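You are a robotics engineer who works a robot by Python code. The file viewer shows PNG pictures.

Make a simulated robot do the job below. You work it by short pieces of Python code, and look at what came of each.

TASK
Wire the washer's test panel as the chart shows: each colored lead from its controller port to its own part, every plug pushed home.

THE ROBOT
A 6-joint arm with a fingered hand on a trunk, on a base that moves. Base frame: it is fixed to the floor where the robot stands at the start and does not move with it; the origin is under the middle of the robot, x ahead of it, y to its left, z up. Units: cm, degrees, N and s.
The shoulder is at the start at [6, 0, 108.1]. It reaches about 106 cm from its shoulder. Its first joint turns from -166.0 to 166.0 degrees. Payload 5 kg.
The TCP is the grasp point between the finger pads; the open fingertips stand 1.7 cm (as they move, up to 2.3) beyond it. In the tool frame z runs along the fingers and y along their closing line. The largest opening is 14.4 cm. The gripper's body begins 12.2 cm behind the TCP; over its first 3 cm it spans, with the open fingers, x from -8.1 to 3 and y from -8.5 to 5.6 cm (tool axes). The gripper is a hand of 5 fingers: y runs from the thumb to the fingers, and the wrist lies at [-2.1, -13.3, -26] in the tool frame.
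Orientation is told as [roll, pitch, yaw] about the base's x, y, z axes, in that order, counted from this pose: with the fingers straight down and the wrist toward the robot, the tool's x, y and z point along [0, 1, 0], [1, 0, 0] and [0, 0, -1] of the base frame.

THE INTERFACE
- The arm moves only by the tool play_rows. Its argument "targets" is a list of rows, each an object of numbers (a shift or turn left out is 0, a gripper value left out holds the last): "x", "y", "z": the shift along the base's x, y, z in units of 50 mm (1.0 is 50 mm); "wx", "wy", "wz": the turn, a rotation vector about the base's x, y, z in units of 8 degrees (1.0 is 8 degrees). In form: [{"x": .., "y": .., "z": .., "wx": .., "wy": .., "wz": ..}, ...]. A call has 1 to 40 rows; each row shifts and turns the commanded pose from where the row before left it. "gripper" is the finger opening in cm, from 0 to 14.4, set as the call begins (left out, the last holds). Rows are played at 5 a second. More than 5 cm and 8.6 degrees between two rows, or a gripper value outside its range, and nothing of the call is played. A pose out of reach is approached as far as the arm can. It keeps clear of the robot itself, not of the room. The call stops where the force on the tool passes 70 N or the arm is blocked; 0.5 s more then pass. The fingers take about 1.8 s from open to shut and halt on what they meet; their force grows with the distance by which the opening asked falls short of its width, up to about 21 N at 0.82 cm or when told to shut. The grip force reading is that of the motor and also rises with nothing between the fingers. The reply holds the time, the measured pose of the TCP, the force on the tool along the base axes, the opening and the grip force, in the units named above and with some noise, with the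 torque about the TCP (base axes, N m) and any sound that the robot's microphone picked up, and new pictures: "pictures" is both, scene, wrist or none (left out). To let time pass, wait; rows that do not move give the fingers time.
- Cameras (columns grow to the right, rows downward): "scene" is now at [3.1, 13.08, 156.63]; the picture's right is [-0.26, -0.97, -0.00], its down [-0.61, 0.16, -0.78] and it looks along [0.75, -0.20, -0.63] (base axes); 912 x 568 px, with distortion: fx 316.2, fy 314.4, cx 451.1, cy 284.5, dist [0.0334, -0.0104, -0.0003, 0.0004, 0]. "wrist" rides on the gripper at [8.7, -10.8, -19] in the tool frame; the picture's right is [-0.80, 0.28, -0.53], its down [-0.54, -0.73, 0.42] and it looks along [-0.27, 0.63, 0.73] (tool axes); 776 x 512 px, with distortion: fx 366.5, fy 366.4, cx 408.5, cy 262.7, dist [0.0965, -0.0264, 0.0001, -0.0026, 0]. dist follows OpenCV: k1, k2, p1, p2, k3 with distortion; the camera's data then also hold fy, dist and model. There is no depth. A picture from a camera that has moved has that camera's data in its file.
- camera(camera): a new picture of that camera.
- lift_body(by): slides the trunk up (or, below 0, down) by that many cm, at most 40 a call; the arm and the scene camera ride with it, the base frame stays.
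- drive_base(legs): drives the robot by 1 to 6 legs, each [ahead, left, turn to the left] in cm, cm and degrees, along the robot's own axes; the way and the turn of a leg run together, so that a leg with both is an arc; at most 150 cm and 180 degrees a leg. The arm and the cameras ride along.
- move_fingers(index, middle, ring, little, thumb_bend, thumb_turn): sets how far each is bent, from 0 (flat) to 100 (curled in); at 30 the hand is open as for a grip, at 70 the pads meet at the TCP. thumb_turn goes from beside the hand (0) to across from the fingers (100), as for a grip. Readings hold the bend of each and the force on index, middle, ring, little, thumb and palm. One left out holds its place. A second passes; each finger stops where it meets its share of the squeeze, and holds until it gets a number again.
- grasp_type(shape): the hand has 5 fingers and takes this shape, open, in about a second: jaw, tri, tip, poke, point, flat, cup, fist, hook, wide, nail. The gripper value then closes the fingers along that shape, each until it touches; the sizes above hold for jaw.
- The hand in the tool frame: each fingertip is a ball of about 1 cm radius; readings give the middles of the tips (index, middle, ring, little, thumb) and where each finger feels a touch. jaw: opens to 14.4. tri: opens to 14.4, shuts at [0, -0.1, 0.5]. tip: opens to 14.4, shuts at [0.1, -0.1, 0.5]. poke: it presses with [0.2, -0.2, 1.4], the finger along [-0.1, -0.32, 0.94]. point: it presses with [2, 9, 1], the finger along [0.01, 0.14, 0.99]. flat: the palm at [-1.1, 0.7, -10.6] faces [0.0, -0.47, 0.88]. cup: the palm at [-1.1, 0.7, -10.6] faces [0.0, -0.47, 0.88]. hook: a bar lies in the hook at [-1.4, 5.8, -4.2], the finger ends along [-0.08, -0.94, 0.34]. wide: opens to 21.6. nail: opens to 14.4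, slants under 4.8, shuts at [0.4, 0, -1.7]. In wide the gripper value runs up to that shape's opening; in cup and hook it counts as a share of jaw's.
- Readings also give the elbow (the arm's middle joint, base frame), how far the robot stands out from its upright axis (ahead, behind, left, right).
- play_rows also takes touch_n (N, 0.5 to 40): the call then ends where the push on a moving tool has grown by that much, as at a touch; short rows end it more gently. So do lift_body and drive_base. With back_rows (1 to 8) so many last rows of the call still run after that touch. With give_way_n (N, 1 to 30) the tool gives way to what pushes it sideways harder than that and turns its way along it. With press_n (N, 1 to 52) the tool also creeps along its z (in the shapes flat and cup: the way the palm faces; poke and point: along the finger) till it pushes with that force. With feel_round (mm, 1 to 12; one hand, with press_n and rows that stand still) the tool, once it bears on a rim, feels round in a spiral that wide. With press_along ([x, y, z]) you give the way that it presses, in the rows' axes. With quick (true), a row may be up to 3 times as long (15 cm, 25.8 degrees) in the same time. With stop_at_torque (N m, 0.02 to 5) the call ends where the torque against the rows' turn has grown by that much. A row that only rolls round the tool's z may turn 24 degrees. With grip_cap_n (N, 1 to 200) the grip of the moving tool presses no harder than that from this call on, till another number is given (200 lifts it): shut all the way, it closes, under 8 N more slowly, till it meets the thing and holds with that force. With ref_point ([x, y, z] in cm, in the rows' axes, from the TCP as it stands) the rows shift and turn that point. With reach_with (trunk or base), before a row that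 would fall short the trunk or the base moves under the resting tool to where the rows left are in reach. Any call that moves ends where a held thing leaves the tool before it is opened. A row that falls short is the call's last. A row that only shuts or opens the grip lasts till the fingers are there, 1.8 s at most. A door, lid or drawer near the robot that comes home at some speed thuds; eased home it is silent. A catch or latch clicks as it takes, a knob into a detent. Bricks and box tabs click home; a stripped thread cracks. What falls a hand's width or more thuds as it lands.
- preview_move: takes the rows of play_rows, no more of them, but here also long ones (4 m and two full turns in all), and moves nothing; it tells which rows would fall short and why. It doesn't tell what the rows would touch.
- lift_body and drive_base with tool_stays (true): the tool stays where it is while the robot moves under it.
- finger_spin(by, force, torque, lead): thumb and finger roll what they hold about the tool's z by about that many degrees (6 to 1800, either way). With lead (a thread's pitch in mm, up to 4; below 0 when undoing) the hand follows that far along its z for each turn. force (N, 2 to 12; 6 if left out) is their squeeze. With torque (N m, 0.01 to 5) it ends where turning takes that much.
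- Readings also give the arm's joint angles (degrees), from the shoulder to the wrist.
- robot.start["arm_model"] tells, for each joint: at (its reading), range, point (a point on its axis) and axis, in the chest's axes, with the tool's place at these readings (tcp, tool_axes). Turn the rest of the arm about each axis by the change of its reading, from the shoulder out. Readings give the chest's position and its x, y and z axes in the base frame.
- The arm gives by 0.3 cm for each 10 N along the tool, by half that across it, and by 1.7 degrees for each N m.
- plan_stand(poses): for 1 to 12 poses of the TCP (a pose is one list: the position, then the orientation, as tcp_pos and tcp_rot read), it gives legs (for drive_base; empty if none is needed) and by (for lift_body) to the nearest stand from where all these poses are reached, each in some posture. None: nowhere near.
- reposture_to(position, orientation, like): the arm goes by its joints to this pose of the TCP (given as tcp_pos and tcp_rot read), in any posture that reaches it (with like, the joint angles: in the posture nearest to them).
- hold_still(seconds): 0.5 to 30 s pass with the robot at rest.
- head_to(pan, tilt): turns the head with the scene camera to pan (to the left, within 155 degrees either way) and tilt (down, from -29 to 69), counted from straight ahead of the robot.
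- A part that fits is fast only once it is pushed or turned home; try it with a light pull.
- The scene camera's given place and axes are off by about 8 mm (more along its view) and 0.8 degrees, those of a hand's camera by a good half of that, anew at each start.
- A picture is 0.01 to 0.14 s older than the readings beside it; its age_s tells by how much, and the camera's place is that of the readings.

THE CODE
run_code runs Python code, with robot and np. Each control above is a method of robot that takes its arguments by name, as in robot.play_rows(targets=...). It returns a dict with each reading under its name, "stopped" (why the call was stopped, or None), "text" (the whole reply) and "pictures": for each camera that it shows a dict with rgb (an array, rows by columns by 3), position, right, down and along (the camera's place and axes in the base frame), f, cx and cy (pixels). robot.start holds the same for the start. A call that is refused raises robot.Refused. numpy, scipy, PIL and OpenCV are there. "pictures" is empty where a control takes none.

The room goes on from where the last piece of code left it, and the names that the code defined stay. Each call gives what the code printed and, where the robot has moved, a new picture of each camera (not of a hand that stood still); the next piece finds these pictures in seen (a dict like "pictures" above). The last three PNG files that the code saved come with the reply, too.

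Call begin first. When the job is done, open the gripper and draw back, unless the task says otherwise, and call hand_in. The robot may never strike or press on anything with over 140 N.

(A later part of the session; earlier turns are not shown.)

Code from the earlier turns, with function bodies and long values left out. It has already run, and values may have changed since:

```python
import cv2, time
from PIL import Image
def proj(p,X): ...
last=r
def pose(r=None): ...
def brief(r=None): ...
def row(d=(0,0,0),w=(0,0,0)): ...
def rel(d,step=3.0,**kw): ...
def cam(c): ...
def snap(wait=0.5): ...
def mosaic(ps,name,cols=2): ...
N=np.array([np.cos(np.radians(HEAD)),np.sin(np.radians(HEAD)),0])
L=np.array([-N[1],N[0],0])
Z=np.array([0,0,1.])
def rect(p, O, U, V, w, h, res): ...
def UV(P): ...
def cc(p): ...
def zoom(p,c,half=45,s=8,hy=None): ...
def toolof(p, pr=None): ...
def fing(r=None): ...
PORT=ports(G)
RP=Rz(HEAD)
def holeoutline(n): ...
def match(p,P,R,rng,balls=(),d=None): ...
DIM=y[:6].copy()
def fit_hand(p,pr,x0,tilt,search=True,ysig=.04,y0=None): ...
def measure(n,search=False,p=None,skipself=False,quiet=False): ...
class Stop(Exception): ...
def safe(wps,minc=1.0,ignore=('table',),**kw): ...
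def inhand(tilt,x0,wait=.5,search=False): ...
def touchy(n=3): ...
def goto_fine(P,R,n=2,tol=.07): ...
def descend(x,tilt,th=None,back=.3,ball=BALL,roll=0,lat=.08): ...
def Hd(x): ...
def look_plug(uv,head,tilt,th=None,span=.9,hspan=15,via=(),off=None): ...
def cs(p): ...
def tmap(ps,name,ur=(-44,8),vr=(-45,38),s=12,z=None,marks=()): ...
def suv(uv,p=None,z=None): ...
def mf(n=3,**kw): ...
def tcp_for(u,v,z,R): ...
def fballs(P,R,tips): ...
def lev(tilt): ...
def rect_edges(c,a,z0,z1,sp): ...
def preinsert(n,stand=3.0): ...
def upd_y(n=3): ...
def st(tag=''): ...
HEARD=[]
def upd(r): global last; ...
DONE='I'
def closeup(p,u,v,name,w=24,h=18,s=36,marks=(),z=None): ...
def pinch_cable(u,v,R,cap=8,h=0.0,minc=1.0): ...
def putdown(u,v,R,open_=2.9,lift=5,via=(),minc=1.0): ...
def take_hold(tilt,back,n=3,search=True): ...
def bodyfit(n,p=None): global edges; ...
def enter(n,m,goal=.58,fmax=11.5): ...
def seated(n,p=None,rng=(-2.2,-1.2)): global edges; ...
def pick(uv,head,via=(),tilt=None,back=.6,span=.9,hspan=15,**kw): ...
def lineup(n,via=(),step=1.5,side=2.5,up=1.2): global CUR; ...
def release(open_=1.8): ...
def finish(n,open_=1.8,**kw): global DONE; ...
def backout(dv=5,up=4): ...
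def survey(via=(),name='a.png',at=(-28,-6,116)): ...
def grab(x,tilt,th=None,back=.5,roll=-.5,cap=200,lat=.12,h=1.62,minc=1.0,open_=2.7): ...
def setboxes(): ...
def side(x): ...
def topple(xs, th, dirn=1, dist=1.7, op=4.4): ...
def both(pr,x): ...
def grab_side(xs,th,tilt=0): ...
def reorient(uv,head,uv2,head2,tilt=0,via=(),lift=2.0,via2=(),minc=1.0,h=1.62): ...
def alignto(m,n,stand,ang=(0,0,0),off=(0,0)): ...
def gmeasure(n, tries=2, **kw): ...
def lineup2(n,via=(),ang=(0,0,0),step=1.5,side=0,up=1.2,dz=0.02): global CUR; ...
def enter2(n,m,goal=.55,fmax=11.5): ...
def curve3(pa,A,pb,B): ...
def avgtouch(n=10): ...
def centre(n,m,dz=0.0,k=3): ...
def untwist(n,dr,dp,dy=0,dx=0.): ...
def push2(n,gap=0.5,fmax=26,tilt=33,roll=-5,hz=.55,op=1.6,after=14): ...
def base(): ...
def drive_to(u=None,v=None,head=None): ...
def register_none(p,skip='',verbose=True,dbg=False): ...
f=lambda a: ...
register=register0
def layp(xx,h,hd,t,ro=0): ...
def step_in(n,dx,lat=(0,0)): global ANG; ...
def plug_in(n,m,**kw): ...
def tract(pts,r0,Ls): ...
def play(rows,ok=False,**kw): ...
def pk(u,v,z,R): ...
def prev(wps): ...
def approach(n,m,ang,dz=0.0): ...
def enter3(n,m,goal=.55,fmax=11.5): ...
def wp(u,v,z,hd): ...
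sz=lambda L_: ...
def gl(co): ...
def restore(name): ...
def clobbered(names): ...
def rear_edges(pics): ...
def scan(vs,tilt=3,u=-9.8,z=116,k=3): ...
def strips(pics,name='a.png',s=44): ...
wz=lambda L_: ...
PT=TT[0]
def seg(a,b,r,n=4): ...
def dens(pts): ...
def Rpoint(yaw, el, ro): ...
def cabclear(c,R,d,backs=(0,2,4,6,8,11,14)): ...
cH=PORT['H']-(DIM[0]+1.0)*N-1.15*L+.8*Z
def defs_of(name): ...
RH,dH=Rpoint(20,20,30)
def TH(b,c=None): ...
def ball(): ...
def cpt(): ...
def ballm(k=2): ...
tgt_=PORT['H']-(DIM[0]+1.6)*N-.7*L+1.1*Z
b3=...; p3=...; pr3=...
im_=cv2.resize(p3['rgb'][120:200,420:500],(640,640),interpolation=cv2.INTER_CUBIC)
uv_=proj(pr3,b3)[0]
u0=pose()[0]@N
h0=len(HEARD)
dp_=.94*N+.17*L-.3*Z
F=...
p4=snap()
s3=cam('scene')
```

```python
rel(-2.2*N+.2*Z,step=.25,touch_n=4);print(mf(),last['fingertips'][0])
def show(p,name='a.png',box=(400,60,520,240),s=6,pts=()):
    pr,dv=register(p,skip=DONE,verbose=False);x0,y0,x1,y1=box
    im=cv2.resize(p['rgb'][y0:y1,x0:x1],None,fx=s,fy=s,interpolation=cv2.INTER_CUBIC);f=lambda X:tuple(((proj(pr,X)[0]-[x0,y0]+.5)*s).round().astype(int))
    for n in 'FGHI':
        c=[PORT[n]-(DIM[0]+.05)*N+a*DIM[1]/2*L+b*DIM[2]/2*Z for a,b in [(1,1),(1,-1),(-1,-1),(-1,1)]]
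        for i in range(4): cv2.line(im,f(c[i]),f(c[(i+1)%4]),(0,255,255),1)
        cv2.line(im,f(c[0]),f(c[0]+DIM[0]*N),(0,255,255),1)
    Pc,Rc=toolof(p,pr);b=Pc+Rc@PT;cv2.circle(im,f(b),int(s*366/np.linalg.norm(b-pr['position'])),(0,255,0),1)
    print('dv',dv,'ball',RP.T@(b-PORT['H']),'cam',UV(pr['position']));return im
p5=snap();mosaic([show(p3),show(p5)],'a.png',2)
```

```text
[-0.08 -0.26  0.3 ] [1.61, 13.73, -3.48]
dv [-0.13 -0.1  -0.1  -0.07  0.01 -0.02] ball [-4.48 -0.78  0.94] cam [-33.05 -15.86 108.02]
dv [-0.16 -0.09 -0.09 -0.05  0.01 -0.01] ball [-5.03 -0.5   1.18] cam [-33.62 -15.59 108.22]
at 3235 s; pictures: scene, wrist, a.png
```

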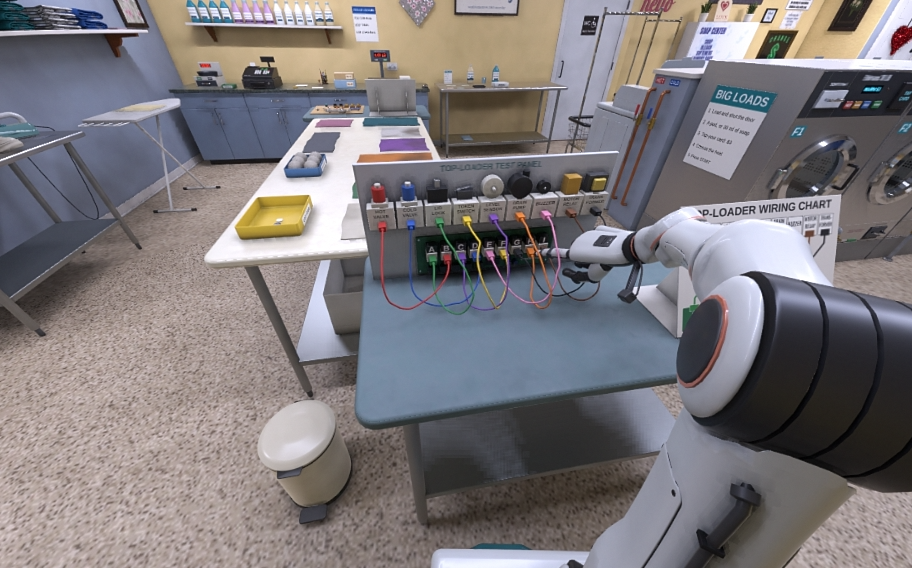

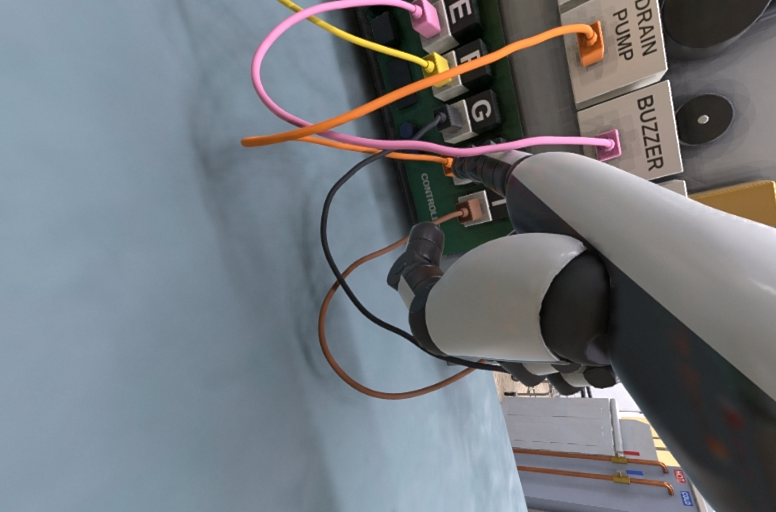

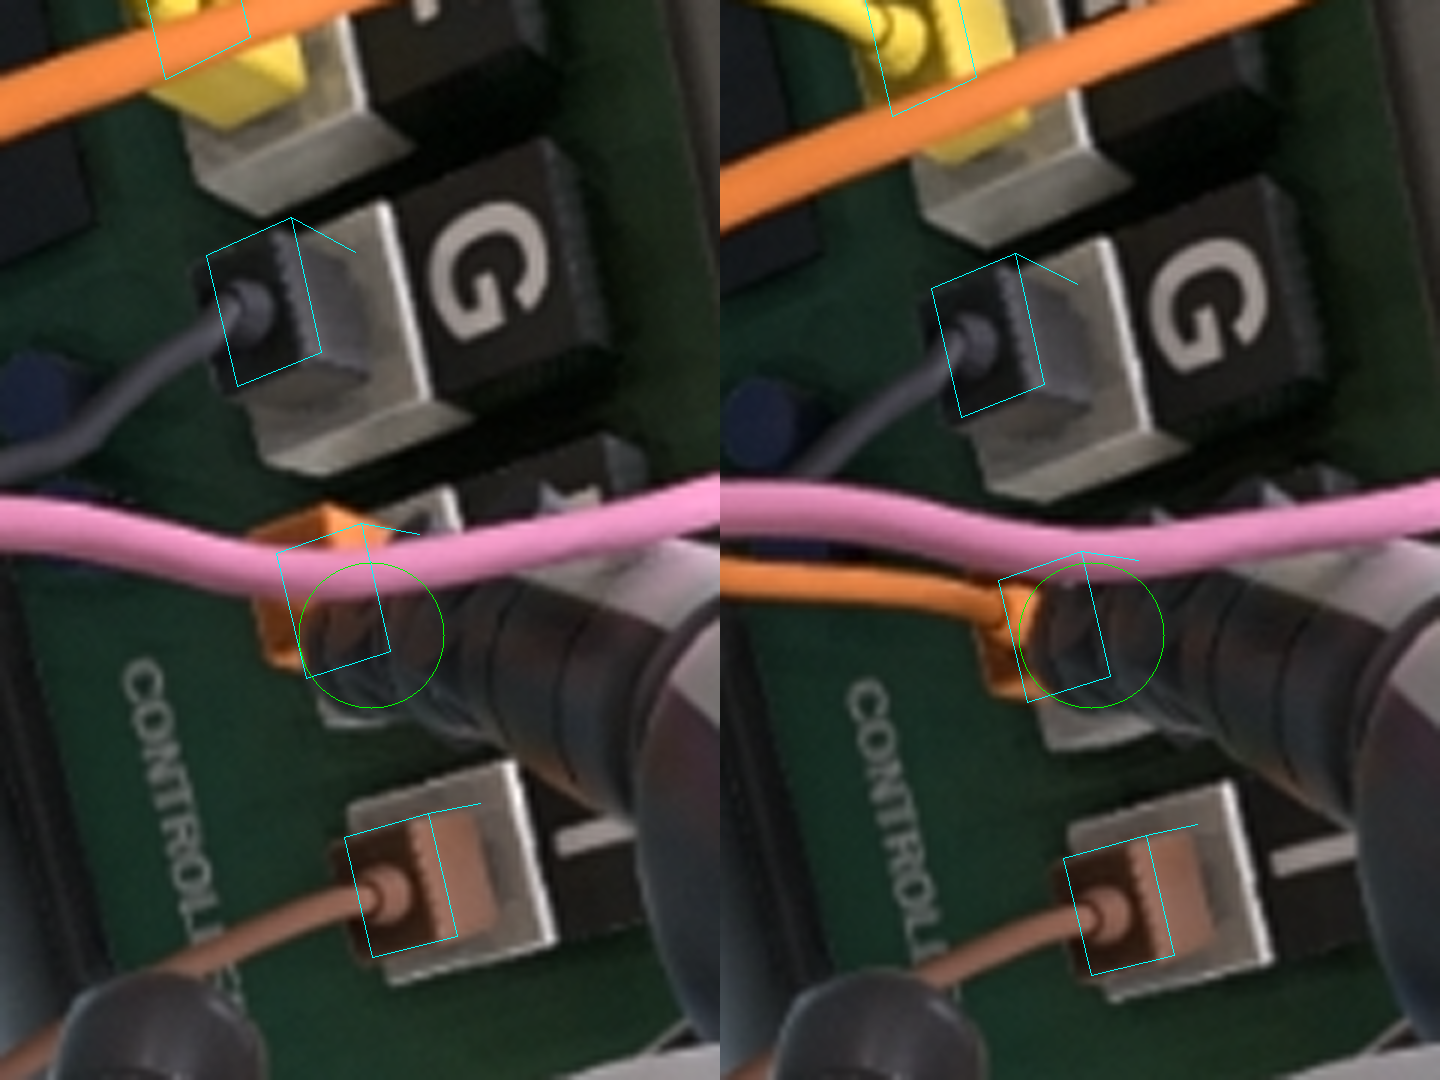

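```python
rel(-.5*N+1.6*Z-.8*L,step=.25,touch_n=3);p6=snap();print(mf())
mosaic([show(p6,box=(415,115,495,215),s=10)],'a.png',1)
```

```text
[ 0.15 -0.23 -0.16]
dv [ 0.29  0.07  0.02  0.04 -0.    0.01] ball [-5.19 -1.28  2.86] cam [-33.77 -16.4  109.9 ]
at 3238 s; pictures: scene, wrist, a.png
```

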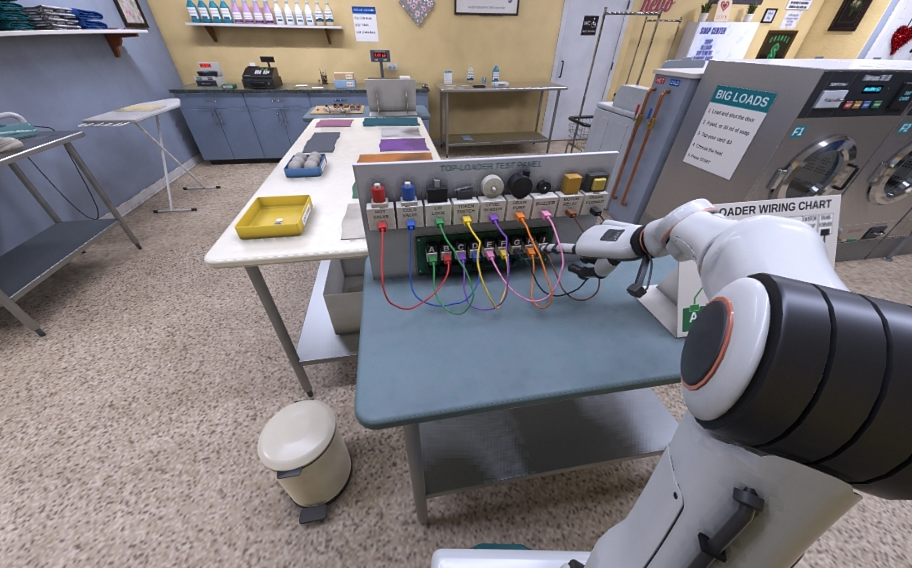

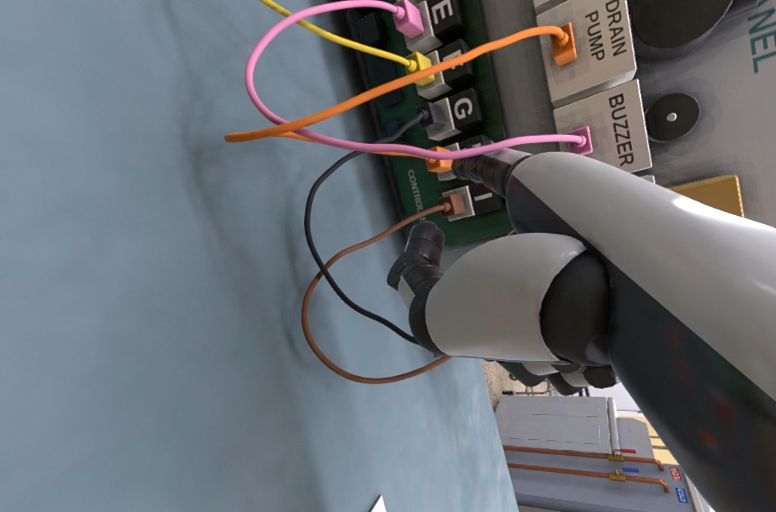

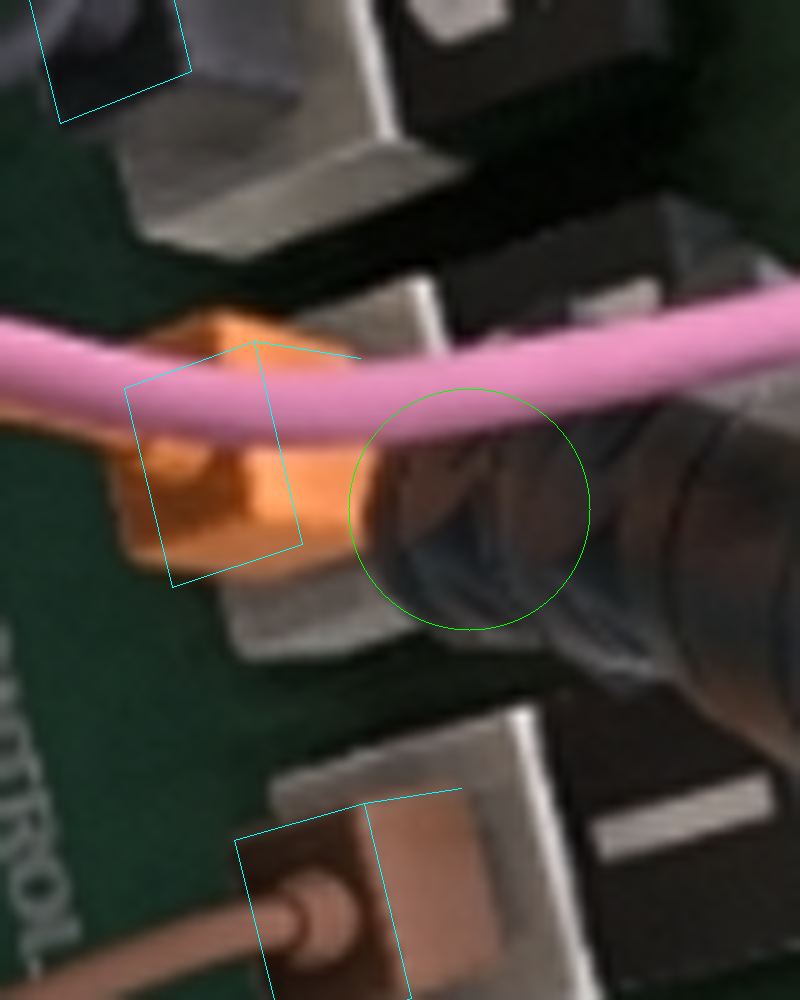

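```python
prRef=register(p6,skip=DONE,verbose=False)[0]
def face(pr,s=24):
    im,_,_=rect(pr,PORT['H']-.8*N+.6*Z,-L,-Z,13,6,1/s);return im
def local(p,s=24):
    q=dict(cc(p));A=cv2.cvtColor(face(prRef),cv2.COLOR_RGB2GRAY)
    for it in range(2):
        B=cv2.cvtColor(face(q),cv2.COLOR_RGB2GRAY);o=[]
        for lat in (4,-4):
            x=int((6.5-lat)*s);y=int(3.6*s);t=A[y-int(1.5*s):y+int(1.4*s),x-int(1.3*s):x+int(1.3*s)];m=int(.8*s)
            w=B[y-int(1.5*s)-m:y+int(1.4*s)+m,x-int(1.3*s)-m:x+int(1.3*s)+m];c=cv2.matchTemplate(w,t,cv2.TM_CCOEFF_NORMED);_,mx,_,loc=cv2.minMaxLoc(c);o.append(((loc[0]-m)/s,(loc[1]-m)/s,mx))
        o=np.array(o);wt=np.clip(o[:,2]-.6,1e-3,None)**2;d=(o[:,:2]*wt[:,None]).sum(0)/wt.sum();q['position']=q['position']+d[0]*L+d[1]*Z
    return q,o
def look(box=(420,115,500,205),s=8):
    p=snap();q,o=local(p);Pc,Rc_=toolof(p,q);b=Pc+Rc_@PT;x0,y0,x1,y1=box
    im=cv2.resize(p['rgb'][y0:y1,x0:x1],None,fx=s,fy=s,interpolation=cv2.INTER_CUBIC);f=lambda X:tuple(((proj(q,X)[0]-[x0,y0]+.5)*s).round().astype(int))
    for n in 'GHI':
        c=[PORT[n]-(DIM[0]+.05)*N+a*DIM[1]/2*L+k*DIM[2]/2*Z for a,k in [(1,1),(1,-1),(-1,-1),(-1,1)]]
        for i in range(4): cv2.line(im,f(c[i]),f(c[(i+1)%4]),(0,255,255),1)
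    cv2.circle(im,f(b),int(s*366/np.linalg.norm(b-q['position'])),(0,255,0),1)
    print('  ball',(RP.T@(b-PORT['H'])).round(2),'match',o[:,2].round(2));return b,im
mosaic([face(prRef)],'b.png',1)
b,im=look();tgt_=PORT['H']-4.7*N+1.38*L+.56*Z
d_=tgt_-b;rel(d_-Z*d_[2]+Z*min(0,d_[2]+1.0),step=.25,touch_n=2.5);b,im=look()
for k_ in range(3):
    if np.abs((RP.T@(tgt_-b))[1:]).max()<.07: break
    rel((tgt_-b)*.9,step=.15,touch_n=2.5);b,im=look()
print(mf());fing();mosaic([im],'a.png',1)
```

```text
ball [-5.49 -1.31  2.96] match [1. 1.]
  ball [-4.78  1.58  1.48] match [0.37 0.86]
  ball [-4.68  1.41  0.7 ] match [0.5  0.82]
  ball [-4.53  1.3   0.48] match [0.54 0.78]
  ball [-4.81  1.41  0.64] match [0.5  0.81]
[ 0.11 -0.3   0.29]
   ff [0.0, 0.0, 0.0, 0.0, 0.0, 0.0] touch None tips [1.77, 13.68, -3.5] [2.48, 4.38, -3.78]
at 3248 s; pictures: scene, wrist, b.png, a.png
```

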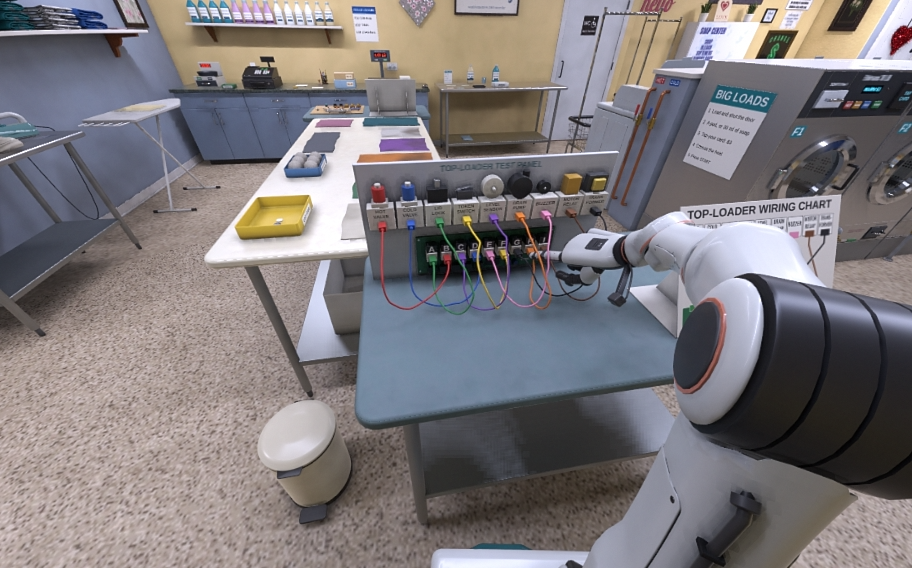

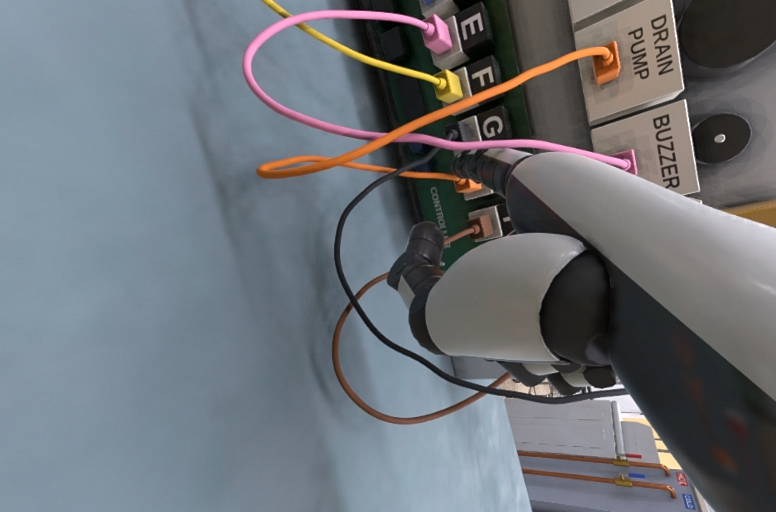

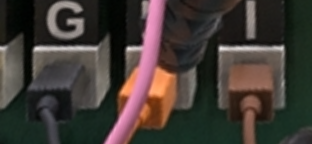

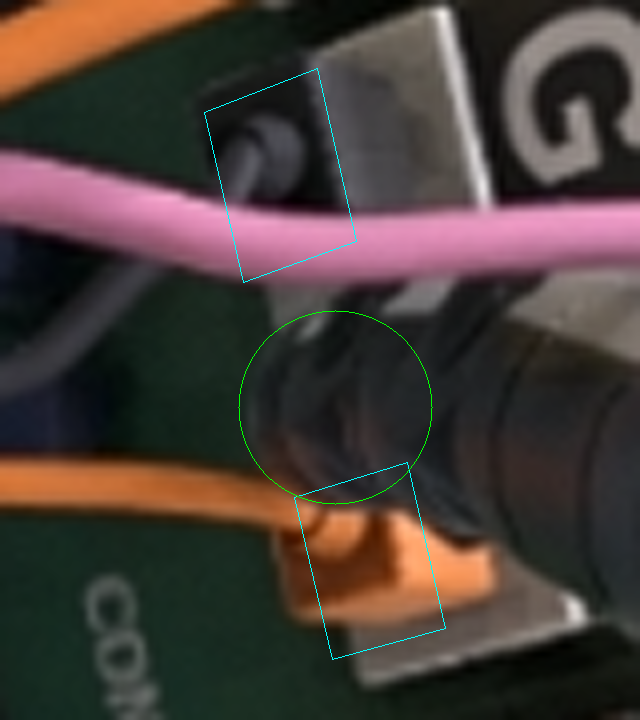

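```python
rel(-.05*Z,step=.1)
r=rel(1.15*N,step=.06,touch_n=1.8);F=RP.T@mf();print(F.round(1),last['finger forces'][0],(last.get('touch') or [None])[0],last['fingertips'][0],r['stopped']);b,im0=look()
u0=pose()[0]@N;h0=len(HEARD)
if F[0]<-.8:
    for i in range(5):
        play([row(.04*N)]*2,ok=True);F=RP.T@mf(ok=True);print('%.2f'%(pose()[0]@N-u0),F.round(1),last['finger forces'][0],last['fingertips'][0],(last.get('touch') or [None])[0],last['bend'][0])
        if F[0]<-5.5 or np.abs(F[1:]).max()>4: break
b,im1=look();mosaic([im0,im1],'a.png',2)
```

```text
[-1.3 -0.2  0.2] 1.1 [1.32, 14.44, -3.17] [1.63, 13.94, -3.83] stopped in row 17: the force on the tool changed by as much as was asked; the commanded pose now lies on the row's line, as far along as the tool got
  ball [-3.91  1.44  0.62] match [0.58 0.84]
0.12 [-0.1  0.3  0.6] 0.0 [1.81, 14.23, -4.14] None 0.0
0.13 [-0.3  0.4  0.3] 2.5 [1.63, 13.55, -3.43] [1.17, 13.77, -2.84] 0.0
0.13 [-2.6  0.5  0.7] 3.0 [1.59, 13.8, -3.85] [1.11, 14.39, -3.39] 0.0
0.34 [-2.9  0.7  0.3] 2.8 [1.79, 13.66, -3.44] [1.17, 14.05, -2.94] 0.0
0.28 [-3.1  0.7  0.4] 3.0 [1.57, 13.8, -3.73] [1.07, 14.21, -3.36] 0.0
  ball [-3.59  1.57  0.64] match [0.55 0.85]
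at 3266 s; pictures: scene, wrist, a.png
```

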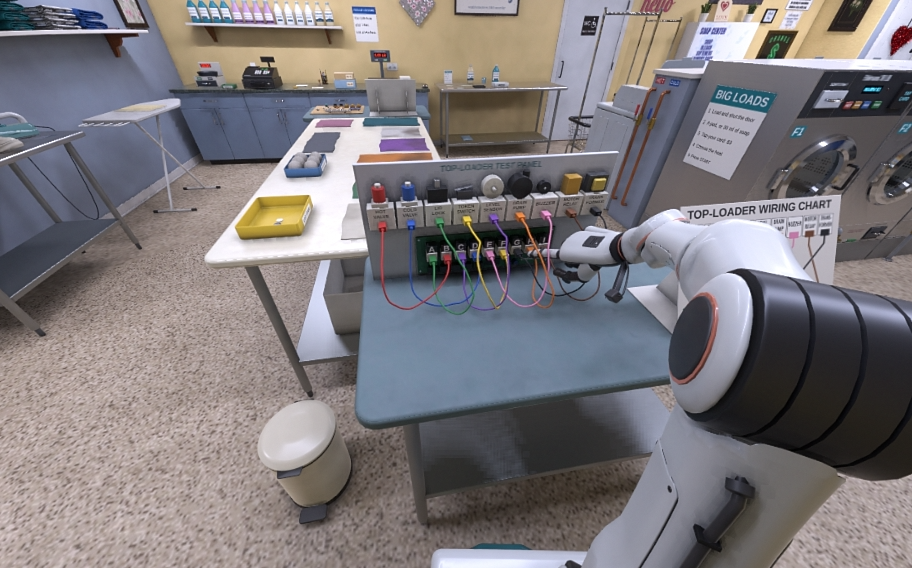

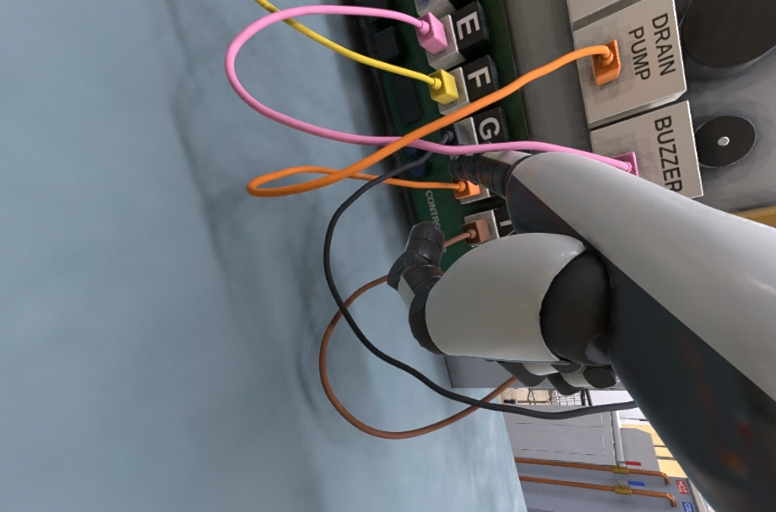

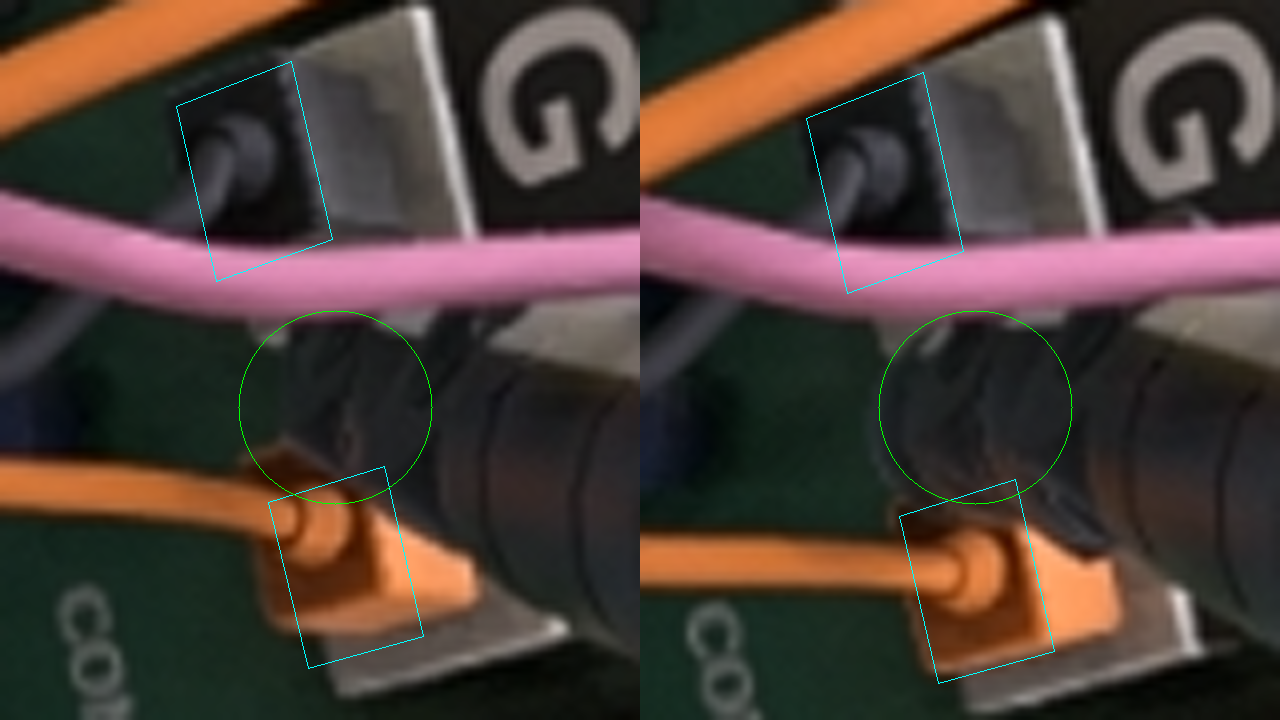

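```python
rel(-.8*N,step=.2);b,im=look()
tgt_=PORT['H']-4.3*N+1.08*L+.68*Z
for k_ in range(3):
    if np.abs((RP.T@(tgt_-b))[1:]).max()<.07: break
    rel((tgt_-b)*.9,step=.12,touch_n=2.5);b,im=look()
ims=[im];u0=pose()[0]@N;h0=len(HEARD)
for i in range(9):
    play([row(.06*N)]*2,ok=True);F=RP.T@mf(ok=True);print('%.2f'%(pose()[0]@N-u0),F.round(1),last['finger forces'][0],last['fingertips'][0],(last.get('touch') or [None])[0],last['bend'][0])
    if F[0]<-6 or np.abs(F[1:]).max()>4: break
b,im1=look();mosaic([im,im1],'a.png',2)
```

```text
ball [-4.3   1.45  0.51] match [0.53 0.83]
  ball [-4.26  0.95  0.68] match [0.5 0.8]
  ball [-4.29  1.14  0.67] match [0.55 0.79]
0.17 [-0.1  0.1  0.3] 0.0 [1.67, 13.62, -3.43] None 0.0
0.17 [0.1 0.1 0.1] 0.0 [1.67, 13.62, -3.43] None 0.0
0.34 [0.  0.  0.2] 0.0 [1.67, 13.62, -3.43] None 0.0
0.27 [-0.4 -0.1 -0.1] 0.2 [1.67, 13.62, -3.43] None 0.0
0.69 [-1.6  0.4  0.4] 2.1 [1.77, 13.75, -3.53] [1.25, 14.22, -2.93] 0.0
0.69 [-2.7  0.6  0.6] 1.8 [1.78, 13.54, -3.25] [1.43, 13.53, -2.67] 0.0
0.65 [-3.8 -0.4 -0.2] 4.5 [1.68, 13.72, -3.53] [1.16, 14.22, -3.16] 0.0
0.71 [-6.2 -0.4  0.1] 6.4 [1.57, 13.56, -3.42] [1.05, 14.14, -3.08] 0.0
  ball [-3.66  1.41  0.64] match [0.66 0.86]
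at 3284 s; pictures: scene, wrist, a.png
```

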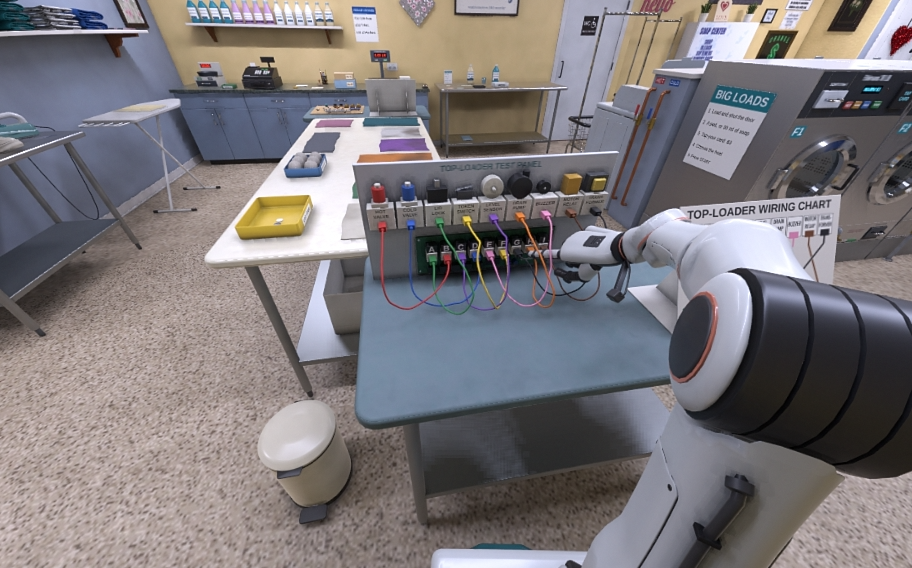

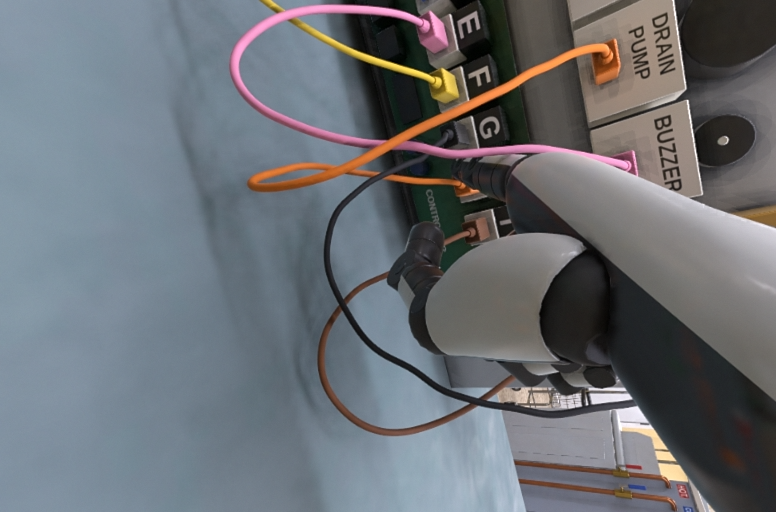

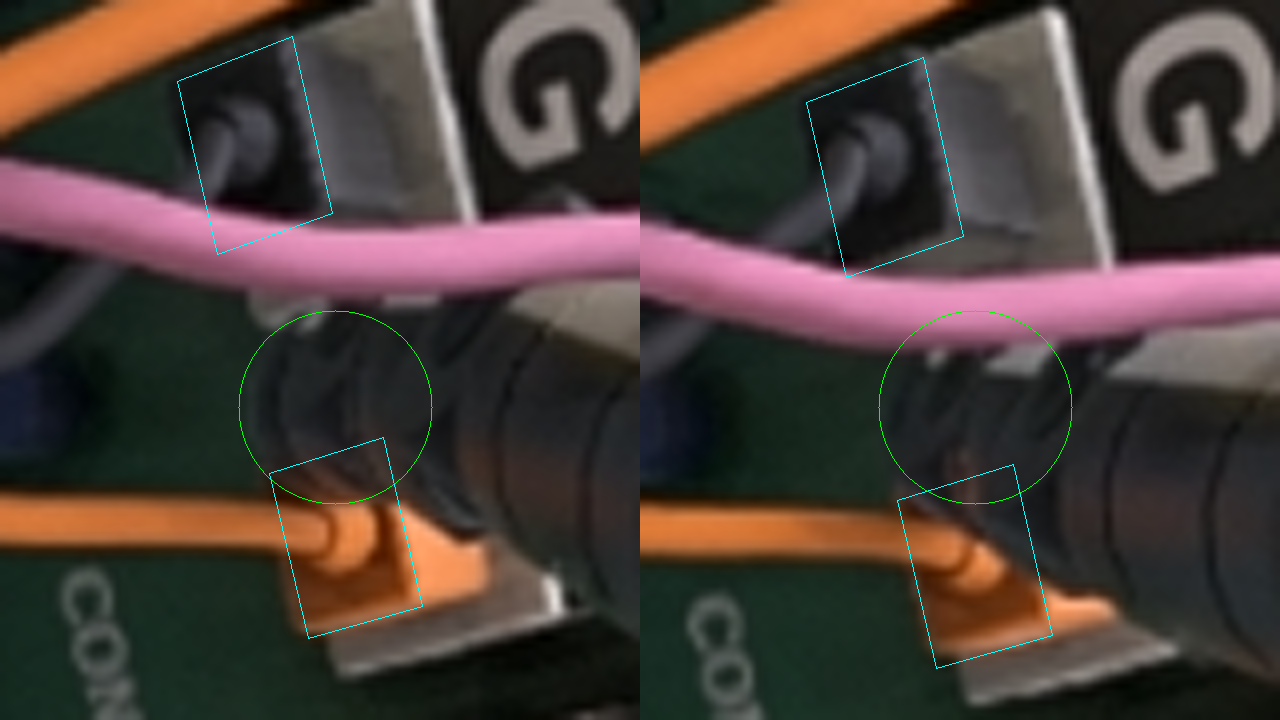

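```python
Fp=-6
for i in range(10):
    play([row(RP@np.array([.045,np.clip(F[1]*.008,-.02,.02),np.clip(F[2]*.008,-.02,.02)]))]*2,ok=True);F=RP.T@mf(ok=True);print('%.2f'%(pose()[0]@N-u0),F.round(1),last['finger forces'][0],last['fingertips'][0],(last.get('touch') or [None])[0],last['bend'][0])
    if F[0]<-14 or np.abs(F[1:]).max()>5 or F[0]>-3: break
b,im1=look();print(HEARD[h0:]);s3=cam('scene');mosaic([im1,cv2.resize(s3['rgb'][220:292,510:574],(640,720),interpolation=cv2.INTER_CUBIC)],'a.png',2)
```

```text
1.00 [-6.6  0.4 -0.1] 4.7 [1.79, 13.81, -3.73] [1.22, 14.07, -3.18] 0.0
1.19 [-4.   1.   0.8] 2.9 [1.66, 13.75, -3.73] [1.47, 13.77, -2.94] 0.0
1.22 [ 0.4 -0.2  1.7] 0.0 [1.93, 14.15, -4.1] None 0.0
  ball [-3.2   1.38  0.84] match [0.58 0.86]
[]
at 3292 s; pictures: scene, wrist, a.png
```

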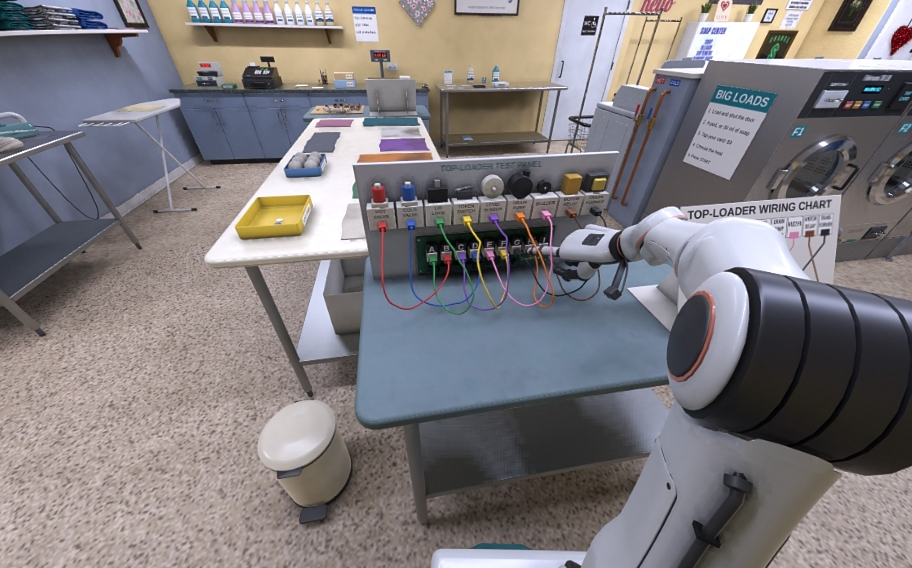

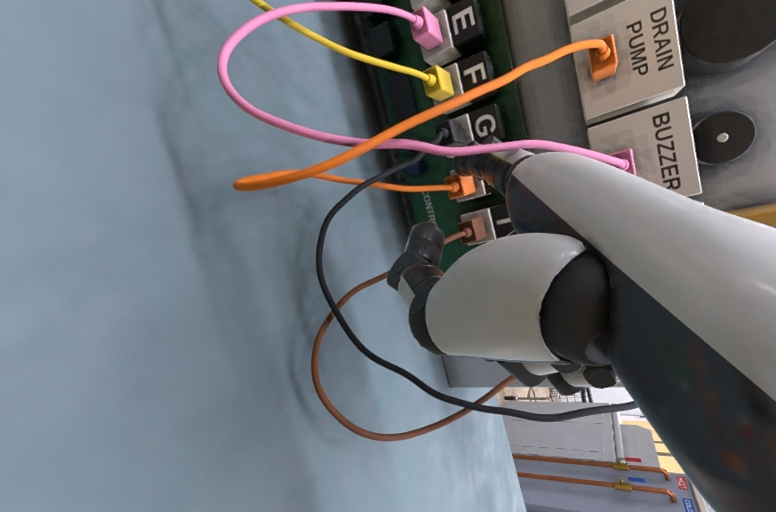

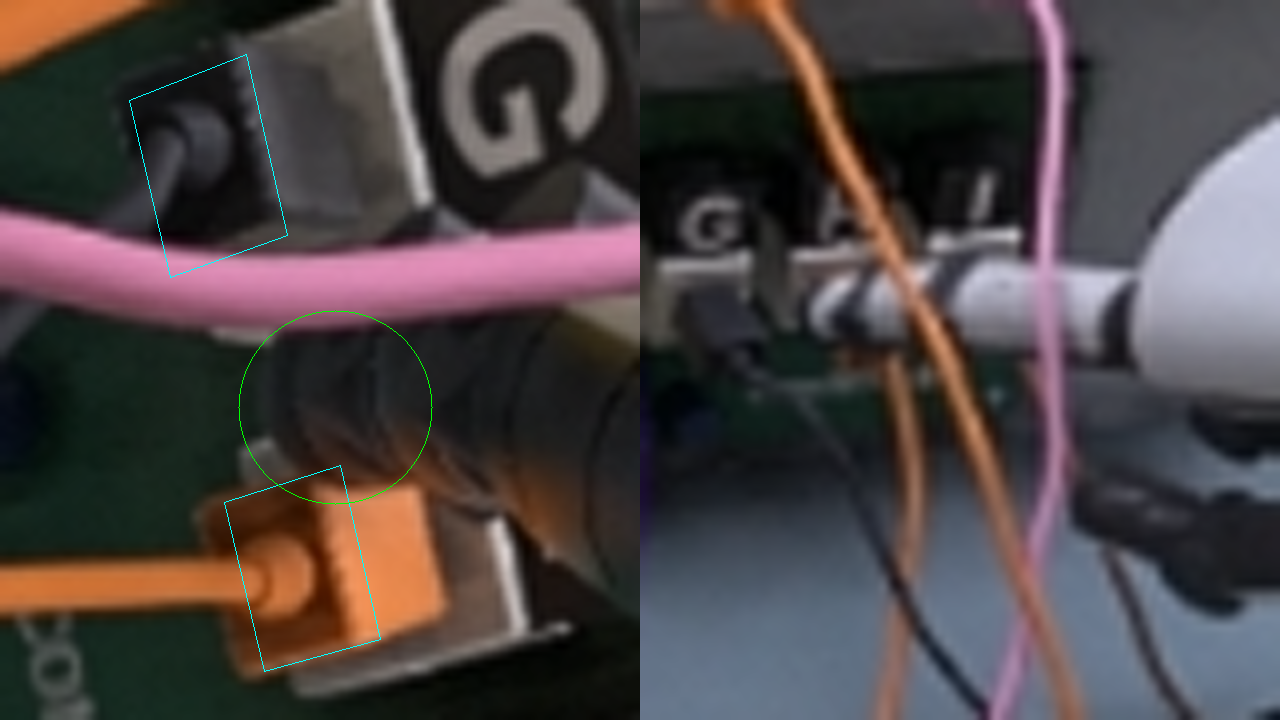

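```python
rel(-1.5*N+.6*Z,step=.25,touch_n=3);b,im=look()
rel(cH-3*dH-b,step=.35,touch_n=2.5);print(mf())
r=rel(-19*dH,step=.5,touch_n=2);print(mf(),r['stopped']);brief()
if not r['stopped']:
    rel(-4*N+3*L+4*Z,step=1);upd(robot.grasp_type(shape='flat'));upd(robot.hold_still(seconds=2.5));print(np.array(last['fingertips']),last['bend'],last['width']);p=snap();s3=cam('scene')
    Image.fromarray(s3['rgb'][170:350,480:760]).resize((1400,900),Image.LANCZOS).save('a.png')
```

```text
ball [-4.56  1.05  1.29] match [0.38 0.82]
[-0.09  0.19 -0.14]
t 3301.2 P [73.81, -21.09, 99.56] rot [-28.3, -4.7, 43.9] F [-1.2, -0.5, -0.3] w 7.87 gf 0.1 q [36.8, 4.3, 0.0, 103.8, 36.1, 57.4, -132.2] stop stopped in row 17: the held thing left the tool; the commanded pose is now the measured one {}
Traceback (most recent call last):
  File "code289", line 3, in <module>
    r=rel(-19*dH,step=.5,touch_n=2);print(mf(),r['stopped']);brief()
  File "code6", line 34, in rel
    d=np.array(d,float);n=int(max(1,np.ceil(np.linalg.norm(d)/step)));return play([row(d/n)]*n,**kw)
                                                                             ~~~~^^^^^^^^^^^^^^^^^^^
  File "code192", line 7, in play
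    brief();raise Stop(r['stopped'])
            ^^^^^^^^^^^^^^^^^^^^^^^^
Stop: stopped in row 17: the held thing left the tool; the commanded pose is now the measured one
at 3301 s; pictures: scene, wrist
```

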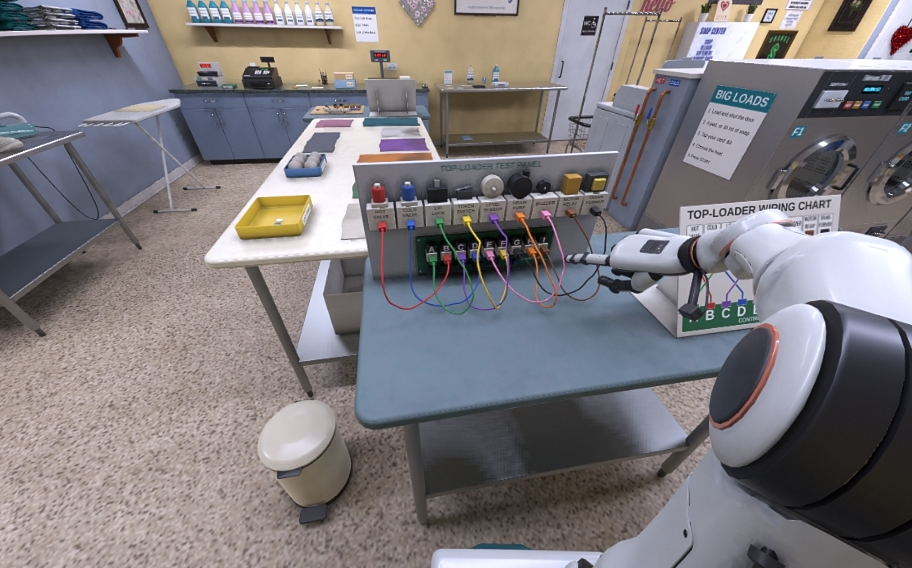

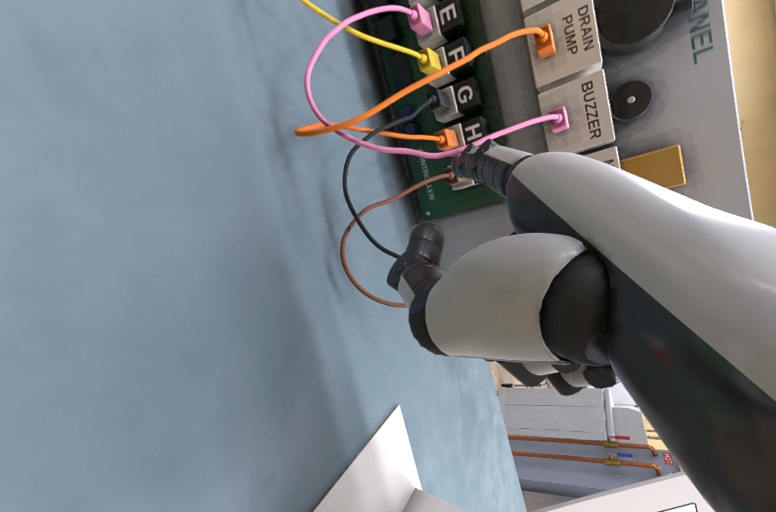

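```python
r=rel(-11*dH,step=.7,touch_n=2.5);print(mf(),r['stopped'])
if not r['stopped']:
    safe([(pose()[0]-4*N+4*L+4*Z,None)],step=1);upd(robot.grasp_type(shape='flat'));upd(robot.hold_still(seconds=2.5));print(np.array(last['fingertips']),last['bend'],last['width']);p=snap();s3=cam('scene')
    Image.fromarray(s3['rgb'][170:350,480:760]).resize((1400,900),Image.LANCZOS).save('a.png');brief()
```

```text
[ 0.06 -0.3  -0.11] None
[[ 1.74 13.67 -3.48]
 [-1.4  15.01 -2.72]
 [-4.61 13.8  -3.45]
 [-7.74 10.45 -4.73]
 [ 5.69  7.99 -6.67]] [0.0, 0.0, 0.0, 2.0, 70.0, 0.0] 0.0
t 3313.5 P [60.41, -23.09, 107.34] rot [-28.2, -4.7, 44.0] F [0.1, 0.18, -0.44] w 0.0 gf 0.1 q [51.2, -10.8, 0.0, 108.6, 26.6, 78.6, -140.6] stop None {}
at 3314 s; pictures: scene, wrist, a.png
```

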